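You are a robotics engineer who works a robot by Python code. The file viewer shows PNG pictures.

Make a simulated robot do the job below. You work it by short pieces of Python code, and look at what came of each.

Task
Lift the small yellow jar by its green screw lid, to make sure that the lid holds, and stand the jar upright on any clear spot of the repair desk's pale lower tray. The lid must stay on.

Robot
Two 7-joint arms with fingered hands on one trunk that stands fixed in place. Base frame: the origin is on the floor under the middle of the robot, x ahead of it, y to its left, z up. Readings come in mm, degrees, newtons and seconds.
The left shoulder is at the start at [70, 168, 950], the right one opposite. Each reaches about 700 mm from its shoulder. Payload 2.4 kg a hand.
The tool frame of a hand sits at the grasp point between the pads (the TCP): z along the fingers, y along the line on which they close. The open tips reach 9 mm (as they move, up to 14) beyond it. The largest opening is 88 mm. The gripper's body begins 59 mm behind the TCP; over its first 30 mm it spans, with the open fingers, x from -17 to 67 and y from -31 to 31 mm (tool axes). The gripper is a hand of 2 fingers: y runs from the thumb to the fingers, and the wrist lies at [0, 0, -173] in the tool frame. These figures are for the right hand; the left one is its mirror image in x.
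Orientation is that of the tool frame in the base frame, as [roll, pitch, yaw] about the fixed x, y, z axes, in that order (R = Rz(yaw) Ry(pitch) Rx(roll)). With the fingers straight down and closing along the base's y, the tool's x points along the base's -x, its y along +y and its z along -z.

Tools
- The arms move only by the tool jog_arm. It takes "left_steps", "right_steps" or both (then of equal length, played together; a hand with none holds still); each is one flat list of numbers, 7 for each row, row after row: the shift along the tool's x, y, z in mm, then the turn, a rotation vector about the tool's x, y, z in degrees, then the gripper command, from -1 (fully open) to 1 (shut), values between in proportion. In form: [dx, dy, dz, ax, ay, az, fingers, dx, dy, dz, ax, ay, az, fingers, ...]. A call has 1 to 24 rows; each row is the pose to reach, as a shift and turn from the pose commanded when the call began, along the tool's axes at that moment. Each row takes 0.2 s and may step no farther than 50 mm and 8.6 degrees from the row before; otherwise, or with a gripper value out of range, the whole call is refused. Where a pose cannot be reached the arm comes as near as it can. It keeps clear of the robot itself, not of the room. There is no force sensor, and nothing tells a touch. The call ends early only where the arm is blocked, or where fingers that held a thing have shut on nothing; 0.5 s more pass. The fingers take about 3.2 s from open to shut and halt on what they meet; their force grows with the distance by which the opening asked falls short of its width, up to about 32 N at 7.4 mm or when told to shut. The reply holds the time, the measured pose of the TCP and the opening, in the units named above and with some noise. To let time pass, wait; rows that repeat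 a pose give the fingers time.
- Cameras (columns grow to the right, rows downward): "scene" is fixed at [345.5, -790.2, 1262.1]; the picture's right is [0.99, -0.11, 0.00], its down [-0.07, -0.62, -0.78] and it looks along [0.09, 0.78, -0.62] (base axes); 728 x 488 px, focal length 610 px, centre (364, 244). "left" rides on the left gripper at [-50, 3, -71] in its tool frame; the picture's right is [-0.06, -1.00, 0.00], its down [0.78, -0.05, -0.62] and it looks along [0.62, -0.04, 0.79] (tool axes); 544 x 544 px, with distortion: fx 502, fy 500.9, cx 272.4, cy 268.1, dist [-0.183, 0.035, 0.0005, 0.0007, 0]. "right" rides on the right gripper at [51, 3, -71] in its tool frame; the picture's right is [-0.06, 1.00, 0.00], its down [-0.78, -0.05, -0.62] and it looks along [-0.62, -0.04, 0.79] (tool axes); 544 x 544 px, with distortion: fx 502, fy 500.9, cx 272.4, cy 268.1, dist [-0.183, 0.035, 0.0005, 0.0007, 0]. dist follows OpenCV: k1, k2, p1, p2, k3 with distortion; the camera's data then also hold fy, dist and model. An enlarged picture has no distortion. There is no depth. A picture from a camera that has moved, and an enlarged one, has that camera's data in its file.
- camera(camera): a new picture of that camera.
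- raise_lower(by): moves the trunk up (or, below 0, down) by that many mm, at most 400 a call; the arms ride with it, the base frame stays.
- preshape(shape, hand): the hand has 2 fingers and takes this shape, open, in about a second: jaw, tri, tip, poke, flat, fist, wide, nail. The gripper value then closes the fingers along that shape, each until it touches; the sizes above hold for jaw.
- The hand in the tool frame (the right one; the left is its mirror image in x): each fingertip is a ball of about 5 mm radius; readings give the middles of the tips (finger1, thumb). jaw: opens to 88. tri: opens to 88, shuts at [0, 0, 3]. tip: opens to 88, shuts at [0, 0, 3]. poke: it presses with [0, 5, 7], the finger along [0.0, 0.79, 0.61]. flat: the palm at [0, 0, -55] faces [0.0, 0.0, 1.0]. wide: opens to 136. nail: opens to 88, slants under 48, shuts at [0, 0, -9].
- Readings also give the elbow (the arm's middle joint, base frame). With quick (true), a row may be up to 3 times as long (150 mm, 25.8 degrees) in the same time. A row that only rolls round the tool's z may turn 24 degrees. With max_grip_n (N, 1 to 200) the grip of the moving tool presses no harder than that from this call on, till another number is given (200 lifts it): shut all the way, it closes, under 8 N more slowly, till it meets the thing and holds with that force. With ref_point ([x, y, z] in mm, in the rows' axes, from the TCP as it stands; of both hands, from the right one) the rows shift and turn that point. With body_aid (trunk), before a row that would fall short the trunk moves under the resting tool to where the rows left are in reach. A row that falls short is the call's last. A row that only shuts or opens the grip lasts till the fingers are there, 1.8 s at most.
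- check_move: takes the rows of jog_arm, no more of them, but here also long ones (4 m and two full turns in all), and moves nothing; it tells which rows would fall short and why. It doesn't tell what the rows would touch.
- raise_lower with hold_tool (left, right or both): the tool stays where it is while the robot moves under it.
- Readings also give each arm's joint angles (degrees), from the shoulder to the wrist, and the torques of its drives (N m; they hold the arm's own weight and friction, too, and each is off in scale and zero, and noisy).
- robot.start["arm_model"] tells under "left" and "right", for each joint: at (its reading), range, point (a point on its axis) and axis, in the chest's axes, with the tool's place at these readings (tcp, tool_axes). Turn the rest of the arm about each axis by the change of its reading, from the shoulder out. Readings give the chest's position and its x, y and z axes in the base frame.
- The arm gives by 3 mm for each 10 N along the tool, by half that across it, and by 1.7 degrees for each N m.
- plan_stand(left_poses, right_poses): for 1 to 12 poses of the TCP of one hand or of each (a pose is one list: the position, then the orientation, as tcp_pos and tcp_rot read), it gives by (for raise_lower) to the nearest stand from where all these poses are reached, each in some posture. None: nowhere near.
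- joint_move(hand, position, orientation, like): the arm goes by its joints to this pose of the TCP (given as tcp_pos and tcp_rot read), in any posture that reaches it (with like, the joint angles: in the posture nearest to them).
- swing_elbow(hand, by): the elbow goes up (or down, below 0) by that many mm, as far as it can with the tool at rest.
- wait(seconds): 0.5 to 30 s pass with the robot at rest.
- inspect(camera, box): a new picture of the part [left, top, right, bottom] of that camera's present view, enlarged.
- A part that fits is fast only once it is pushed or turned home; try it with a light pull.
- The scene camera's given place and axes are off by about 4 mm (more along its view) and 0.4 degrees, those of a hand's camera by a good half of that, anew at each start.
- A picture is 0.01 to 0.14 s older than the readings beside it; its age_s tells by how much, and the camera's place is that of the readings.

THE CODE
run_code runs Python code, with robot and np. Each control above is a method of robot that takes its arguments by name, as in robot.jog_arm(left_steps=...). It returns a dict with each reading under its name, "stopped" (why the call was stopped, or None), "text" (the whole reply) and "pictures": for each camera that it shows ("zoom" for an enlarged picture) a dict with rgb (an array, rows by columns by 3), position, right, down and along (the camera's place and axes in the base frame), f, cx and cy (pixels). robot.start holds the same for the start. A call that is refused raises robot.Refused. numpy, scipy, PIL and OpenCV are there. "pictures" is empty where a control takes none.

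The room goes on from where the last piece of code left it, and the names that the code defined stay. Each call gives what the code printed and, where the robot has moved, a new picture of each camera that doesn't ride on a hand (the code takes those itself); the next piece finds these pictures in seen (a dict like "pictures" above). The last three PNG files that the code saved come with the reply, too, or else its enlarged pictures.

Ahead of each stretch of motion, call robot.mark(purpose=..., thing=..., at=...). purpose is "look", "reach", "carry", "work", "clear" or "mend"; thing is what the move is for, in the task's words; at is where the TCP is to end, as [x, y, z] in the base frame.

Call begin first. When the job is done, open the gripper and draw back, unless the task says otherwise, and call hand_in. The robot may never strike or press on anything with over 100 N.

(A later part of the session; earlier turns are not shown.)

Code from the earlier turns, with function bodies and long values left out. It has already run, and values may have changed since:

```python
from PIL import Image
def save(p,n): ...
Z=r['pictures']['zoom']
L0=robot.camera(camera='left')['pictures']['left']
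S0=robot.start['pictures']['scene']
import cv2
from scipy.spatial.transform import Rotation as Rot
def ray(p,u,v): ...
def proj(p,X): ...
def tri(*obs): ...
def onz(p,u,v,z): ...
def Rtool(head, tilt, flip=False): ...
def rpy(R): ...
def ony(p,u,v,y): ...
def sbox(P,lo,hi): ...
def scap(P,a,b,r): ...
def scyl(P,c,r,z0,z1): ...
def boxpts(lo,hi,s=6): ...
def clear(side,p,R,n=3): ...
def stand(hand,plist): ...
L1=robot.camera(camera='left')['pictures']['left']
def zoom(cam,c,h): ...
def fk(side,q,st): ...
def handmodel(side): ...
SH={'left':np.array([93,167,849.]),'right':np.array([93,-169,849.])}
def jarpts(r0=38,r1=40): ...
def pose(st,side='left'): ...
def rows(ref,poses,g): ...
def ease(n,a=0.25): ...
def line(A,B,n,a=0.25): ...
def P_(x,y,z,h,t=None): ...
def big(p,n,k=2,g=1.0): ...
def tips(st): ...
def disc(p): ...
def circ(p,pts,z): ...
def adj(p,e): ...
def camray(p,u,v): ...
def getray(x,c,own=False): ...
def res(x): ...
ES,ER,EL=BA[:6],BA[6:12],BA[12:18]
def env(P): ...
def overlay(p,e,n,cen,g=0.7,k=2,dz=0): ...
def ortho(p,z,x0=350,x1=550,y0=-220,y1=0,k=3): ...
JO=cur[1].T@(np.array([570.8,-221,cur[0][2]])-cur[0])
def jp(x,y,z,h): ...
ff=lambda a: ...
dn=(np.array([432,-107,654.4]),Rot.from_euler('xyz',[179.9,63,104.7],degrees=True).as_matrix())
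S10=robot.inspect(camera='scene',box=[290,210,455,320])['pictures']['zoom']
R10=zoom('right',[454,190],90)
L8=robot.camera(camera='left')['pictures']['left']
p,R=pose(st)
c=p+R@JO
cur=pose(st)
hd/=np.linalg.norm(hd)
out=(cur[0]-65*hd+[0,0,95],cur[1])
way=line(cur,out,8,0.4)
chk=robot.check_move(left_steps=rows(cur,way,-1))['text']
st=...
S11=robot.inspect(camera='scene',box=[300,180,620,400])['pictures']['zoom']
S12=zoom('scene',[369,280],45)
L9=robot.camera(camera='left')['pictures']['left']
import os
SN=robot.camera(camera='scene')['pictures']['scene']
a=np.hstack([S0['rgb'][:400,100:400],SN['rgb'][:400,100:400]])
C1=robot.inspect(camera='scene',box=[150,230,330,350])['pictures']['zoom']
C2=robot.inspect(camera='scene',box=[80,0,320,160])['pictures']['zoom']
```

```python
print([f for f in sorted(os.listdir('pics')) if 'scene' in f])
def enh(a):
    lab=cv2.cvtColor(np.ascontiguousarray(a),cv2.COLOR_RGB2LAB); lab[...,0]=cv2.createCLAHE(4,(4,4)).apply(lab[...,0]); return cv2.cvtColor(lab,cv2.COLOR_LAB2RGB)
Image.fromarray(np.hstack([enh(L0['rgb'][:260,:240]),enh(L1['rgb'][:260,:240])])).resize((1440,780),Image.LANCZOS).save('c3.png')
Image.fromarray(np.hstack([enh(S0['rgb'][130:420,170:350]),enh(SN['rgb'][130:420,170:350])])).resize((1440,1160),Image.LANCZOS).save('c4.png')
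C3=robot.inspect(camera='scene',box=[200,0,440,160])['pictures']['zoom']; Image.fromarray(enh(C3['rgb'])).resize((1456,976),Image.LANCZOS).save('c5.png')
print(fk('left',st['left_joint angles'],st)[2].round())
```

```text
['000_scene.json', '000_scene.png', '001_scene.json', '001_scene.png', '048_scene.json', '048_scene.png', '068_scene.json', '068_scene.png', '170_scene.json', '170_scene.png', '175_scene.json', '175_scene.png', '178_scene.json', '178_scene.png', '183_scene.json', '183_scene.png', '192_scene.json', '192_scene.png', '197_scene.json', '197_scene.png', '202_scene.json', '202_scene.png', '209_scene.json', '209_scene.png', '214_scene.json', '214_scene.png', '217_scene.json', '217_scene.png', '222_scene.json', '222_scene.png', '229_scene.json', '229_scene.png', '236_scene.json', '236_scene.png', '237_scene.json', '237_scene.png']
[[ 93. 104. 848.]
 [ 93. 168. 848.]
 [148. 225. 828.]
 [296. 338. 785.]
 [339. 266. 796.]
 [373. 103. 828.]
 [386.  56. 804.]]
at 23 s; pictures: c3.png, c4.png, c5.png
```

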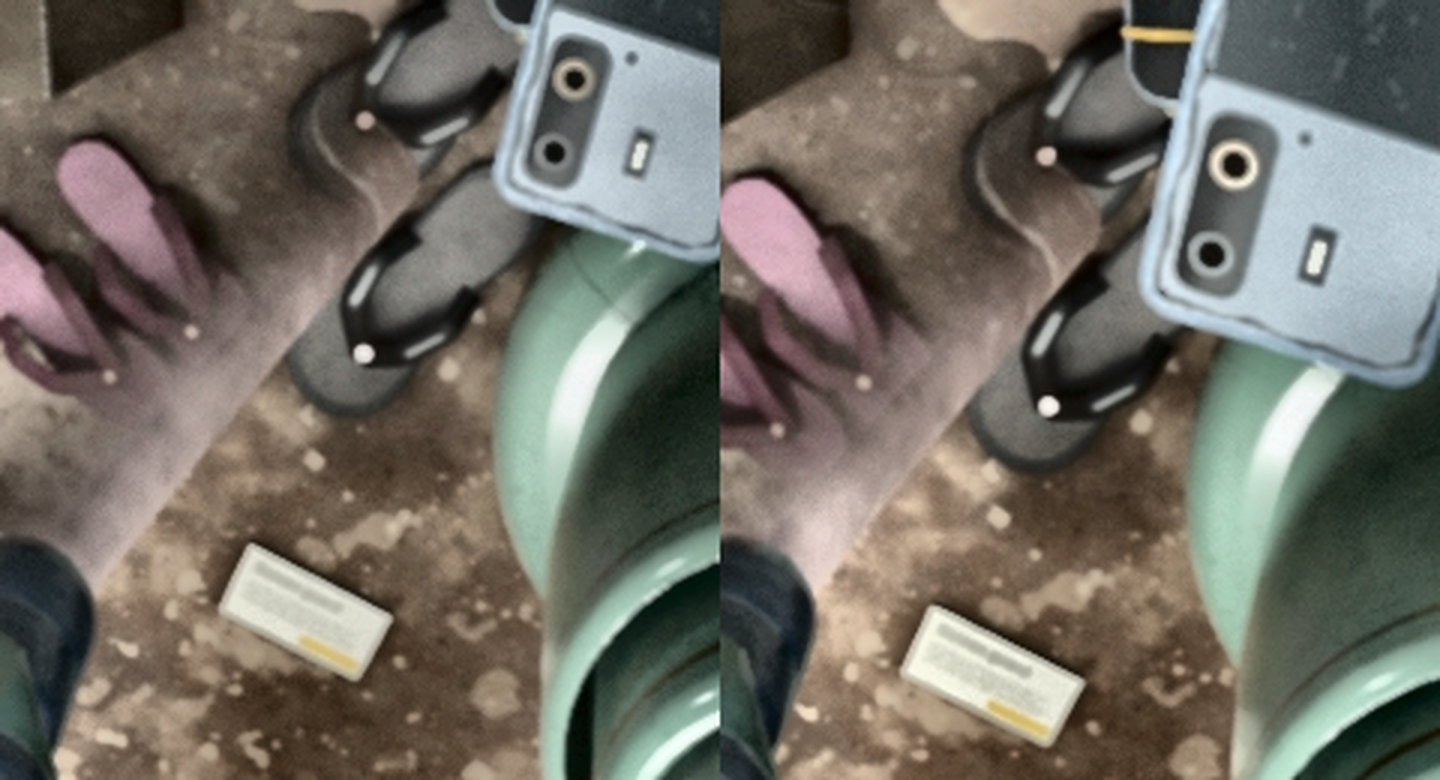

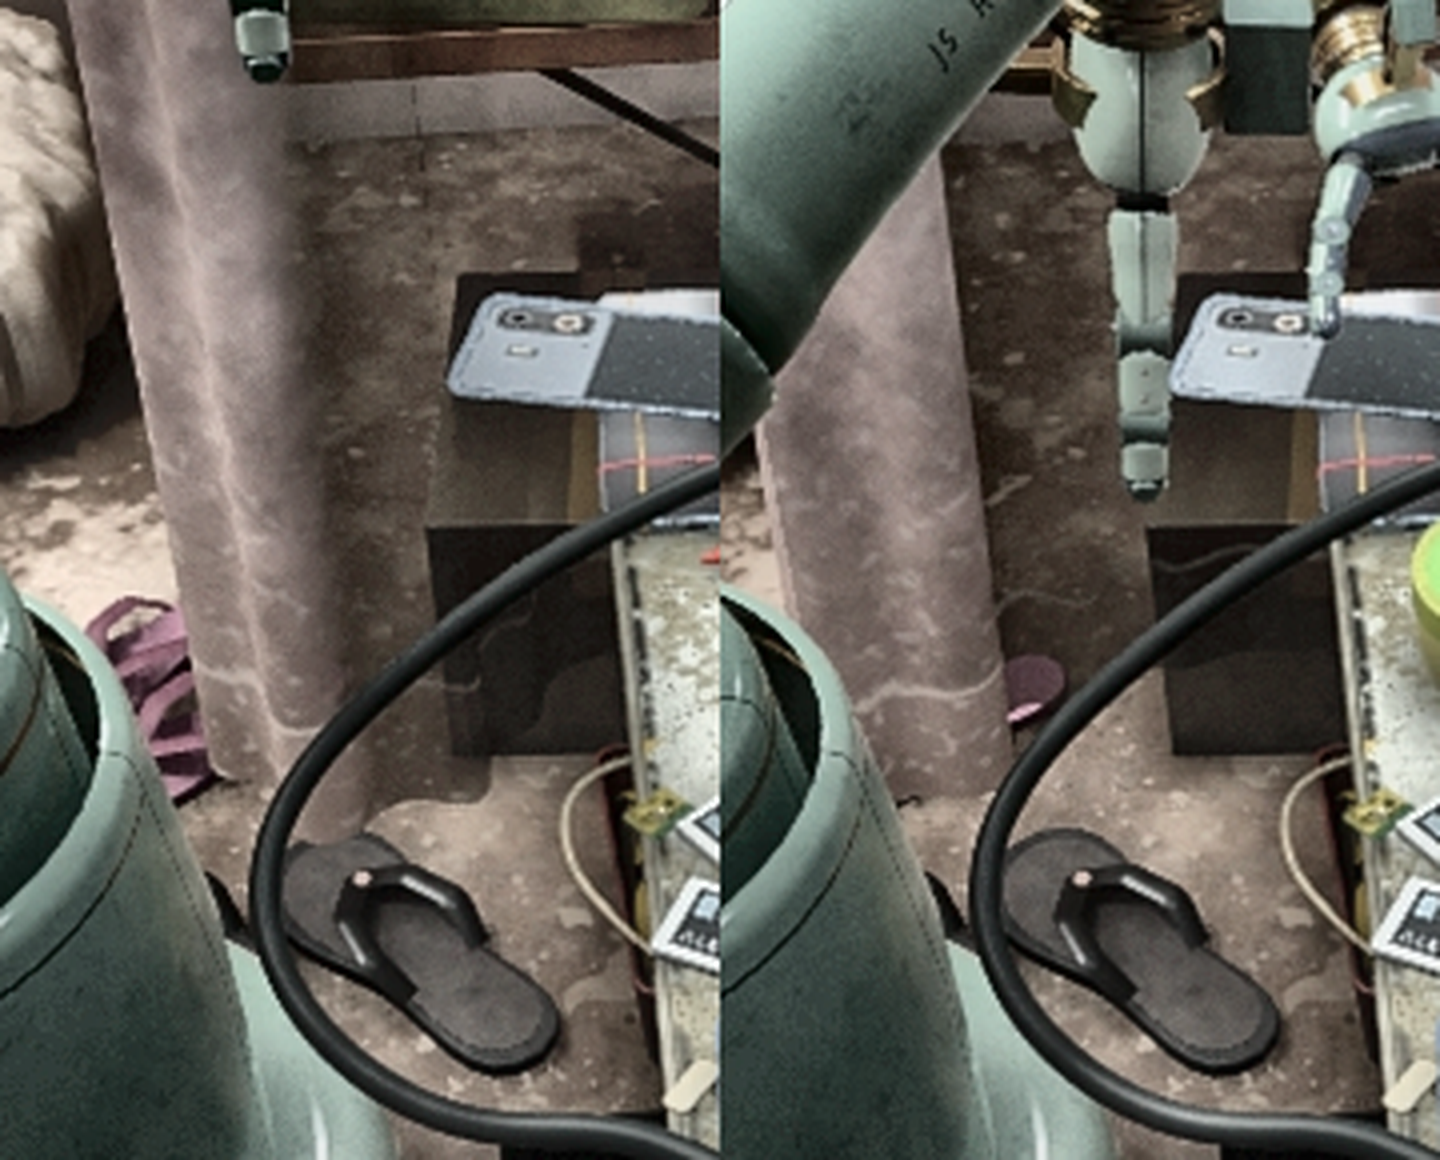

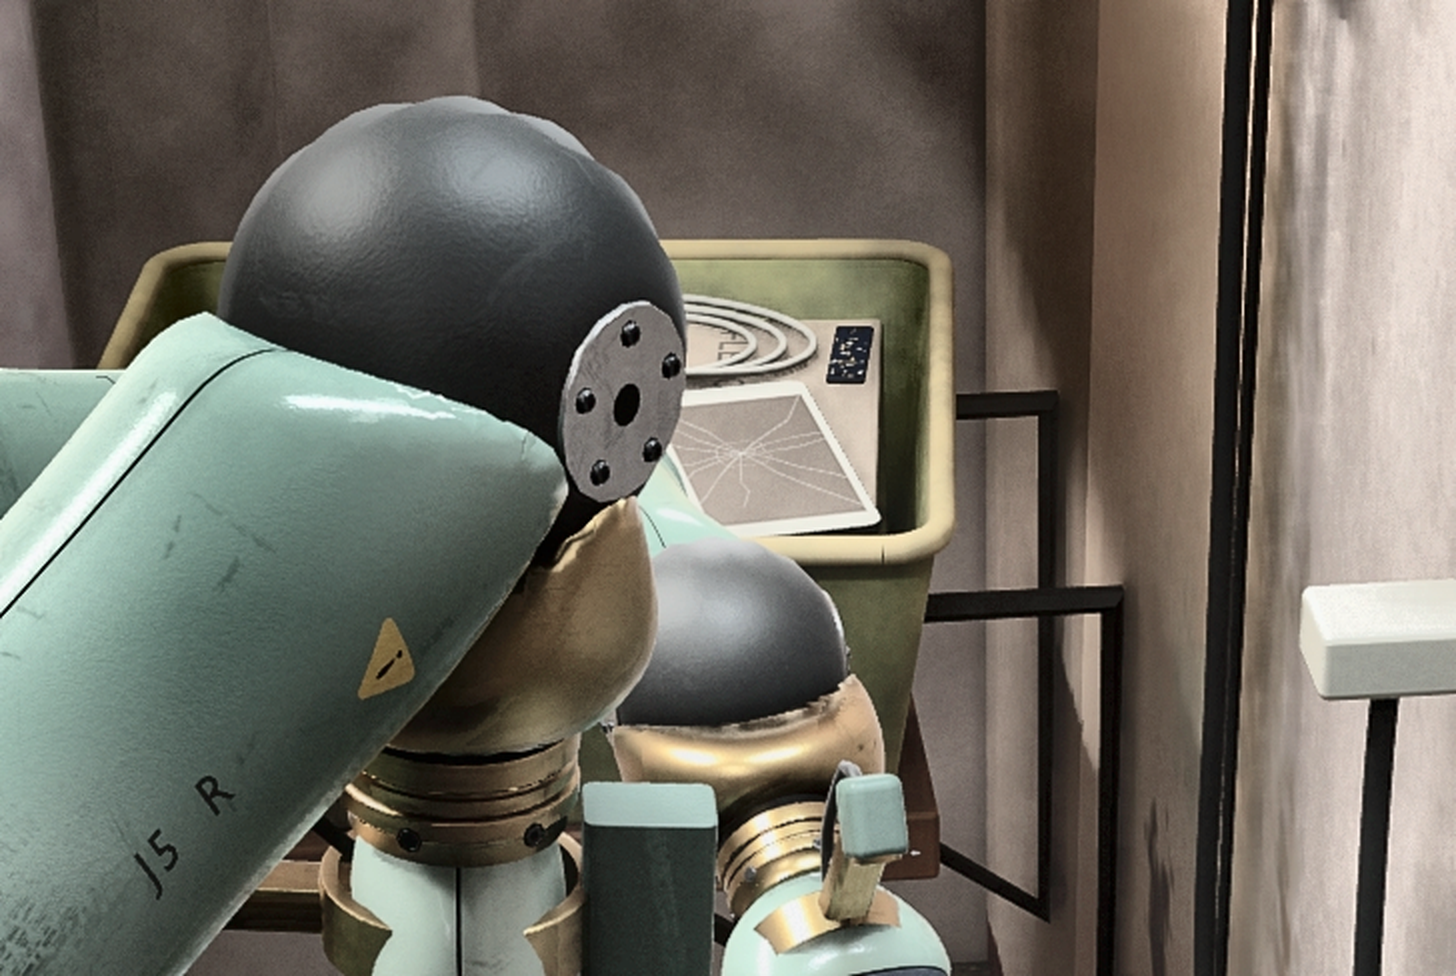

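```python
cur=pose(st)
out=(np.array([510,-115,825.]),Rtool(-70,58)); way=line(cur,out,10,0.35)
print([clear('left',p,R,1) for p,R in way]); chk=robot.check_move(left_steps=rows(cur,way,-1))['text']; print(chk, np.linalg.norm(out[0]-173*out[1][:,2]-SH['left']))
if chk.startswith('every') and min(clear('left',p,R,1)[0][0] for p,R in way)>30:
    robot.mark(purpose='mend',thing='curtain, to take the elbow off it',at=[510,-115,825])
    st=robot.jog_arm(left_steps=rows(cur,way,-1)); print(st['text'])
SN2=robot.camera(camera='scene')['pictures']['scene']
fr=[S0['rgb'],np.array(Image.open('pics/229_scene.png').convert('RGB')),SN['rgb'],SN2['rgb']]
a=np.hstack([f_[:360,140:330] for f_ in fr])
Image.fromarray(((a/255.)**0.55*255).astype(np.uint8)).resize((1520,720),Image.LANCZOS).save('cur.png')
```

```text
[[(87.0, 'fing', 'desk')], [(84.6, 'fing', 'desk')], [(82.0, 'fing', 'desk')], [(81.8, 'fing', 'desk')], [(75.6, 'fing', 'cable')], [(66.4, 'fing', 'cable')], [(59.5, 'fing', 'cable')], [(55.4, 'fing', 'cable')], [(54.2, 'fing', 'cable')], [(53.9, 'fing', 'cable')]]
every row is in reach
left fingertips at the last pose, as now bent (base frame): [[558.0, -100.0, 821.0], [465.0, -134.0, 821.0]] 399.8913031768907
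time: 25.4
left_tcp_pos: [510.6, -116.4, 821.2]
left_tcp_rot: [179.4, 58.0, 109.3]
left_gripper_width: 87.5
left_shape: jaw
left_fingertips: [[0.0, 48.8, 2.2], [-0.3, -50.4, 2.6]]
left_joint angles: [103.0, 20.7, -70.4, 93.2, -94.6, 50.3, -88.7]
left_joint torques: [10.01, 0.51, 5.17, 0.62, -0.09, -0.23, 0.04]
left_elbow: [358.0, 237.5, 838.6]
right_tcp_pos: [312.7, -261.4, 883.4]
right_tcp_rot: [-179.8, -4.7, -180.0]
right_gripper_width: 88.1
right_shape: jaw
right_fingertips: [[0.0, 48.6, 3.1], [0.4, -50.4, 2.8]]
right_joint angles: [169.9, 69.5, -114.4, 115.4, 128.2, -115.6, -40.3]
right_joint torques: [3.78, -5.67, 2.4, -1.73, 0.03, -0.06, -0.04]
right_elbow: [154.6, -411.7, 946.3]
left joints allow a turn about the tool's z of: [80.0, -260.0]
trunk travel left (down, up): [-83.0, 767.0]
chest position: [77.4, -1.0, 852.5]
chest axes: [[0.9548, 0.0003, -0.2973], [0.0, 1.0, 0.0011], [0.2973, -0.0011, 0.9548]]
at 26 s; pictures: scene, cur.png
```

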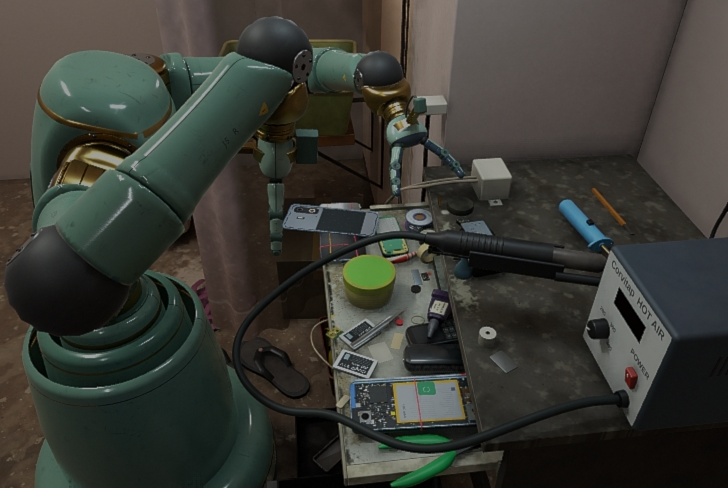

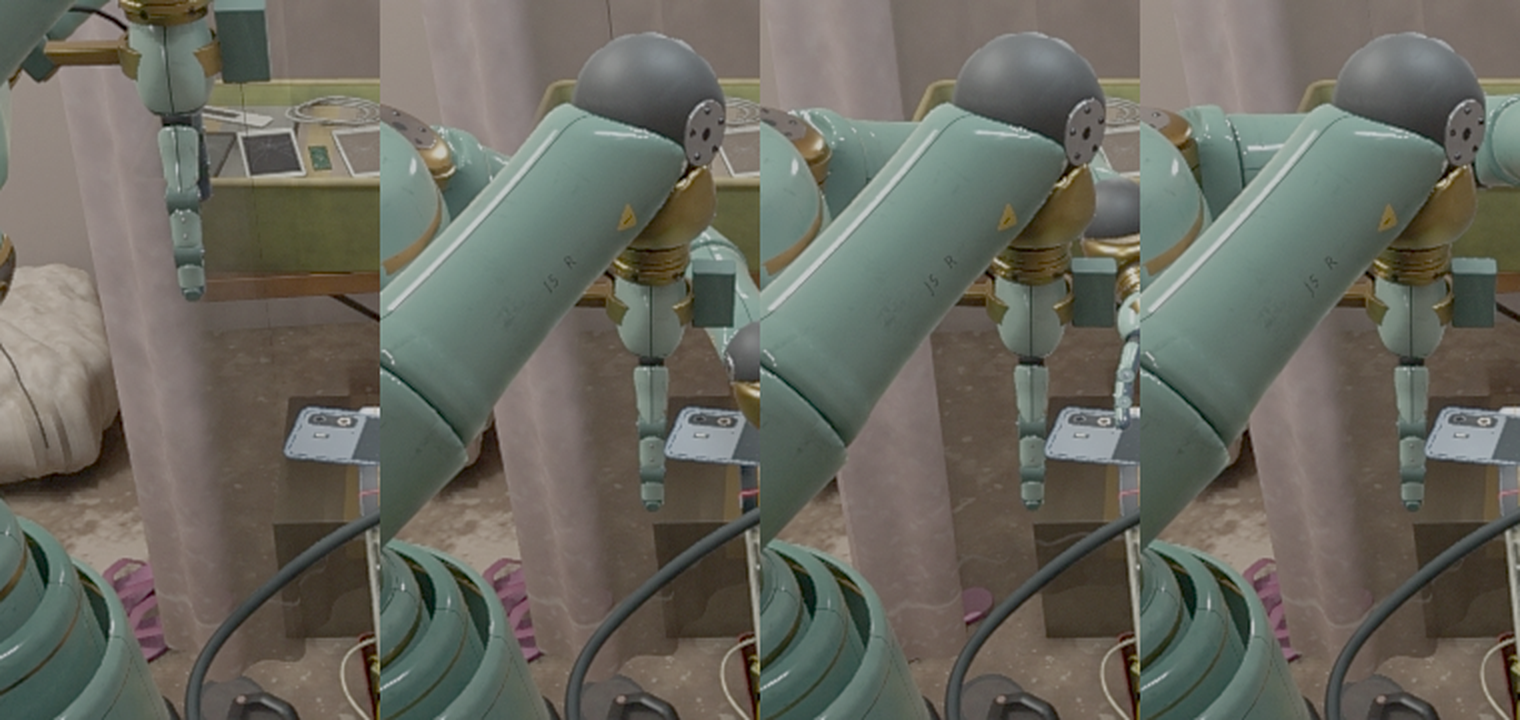

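```python
robot.wait(seconds=2)
SN3=robot.camera(camera='scene')['pictures']['scene']
fr=[S0['rgb'],SN2['rgb'],SN3['rgb']]
a=np.hstack([f_[:360,140:330] for f_ in fr])
Image.fromarray(((a/255.)**0.55*255).astype(np.uint8)).resize((1425,900),Image.LANCZOS).save('cur.png')
for f_ in fr:
    g=f_[255:272,185:225].astype(float); rr=(g[...,1]).mean(0); print(185+np.argmin(np.diff(rr)))
S13=robot.inspect(camera='scene',box=[270,180,560,374])['pictures']['zoom']; big(S13,'s13.png',1,0.7)
```

```text
211
204
202
at 28 s; pictures: scene, cur.png, s13.png
```

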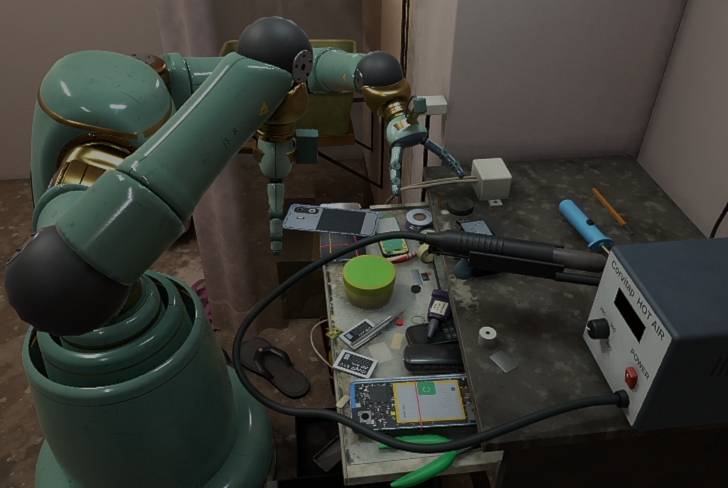

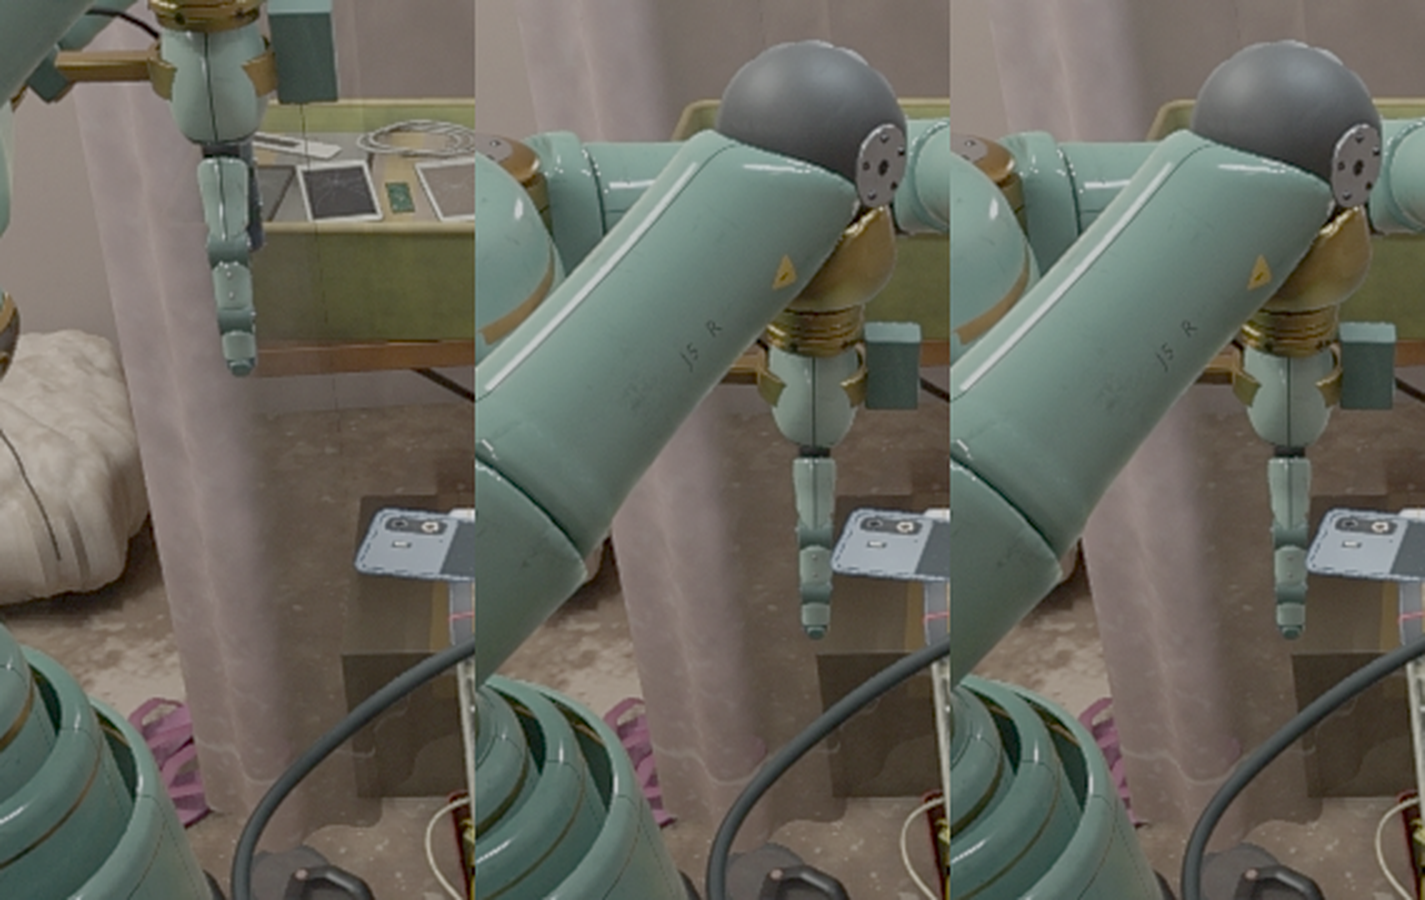

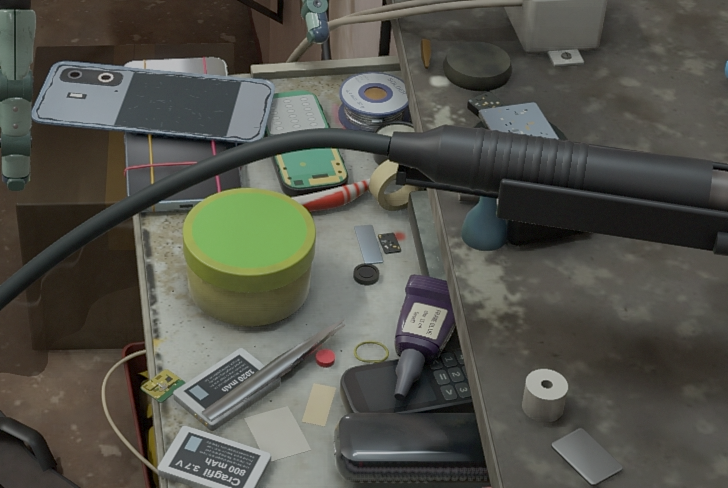

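Request:
hand_in()

```text
Handed in.
```

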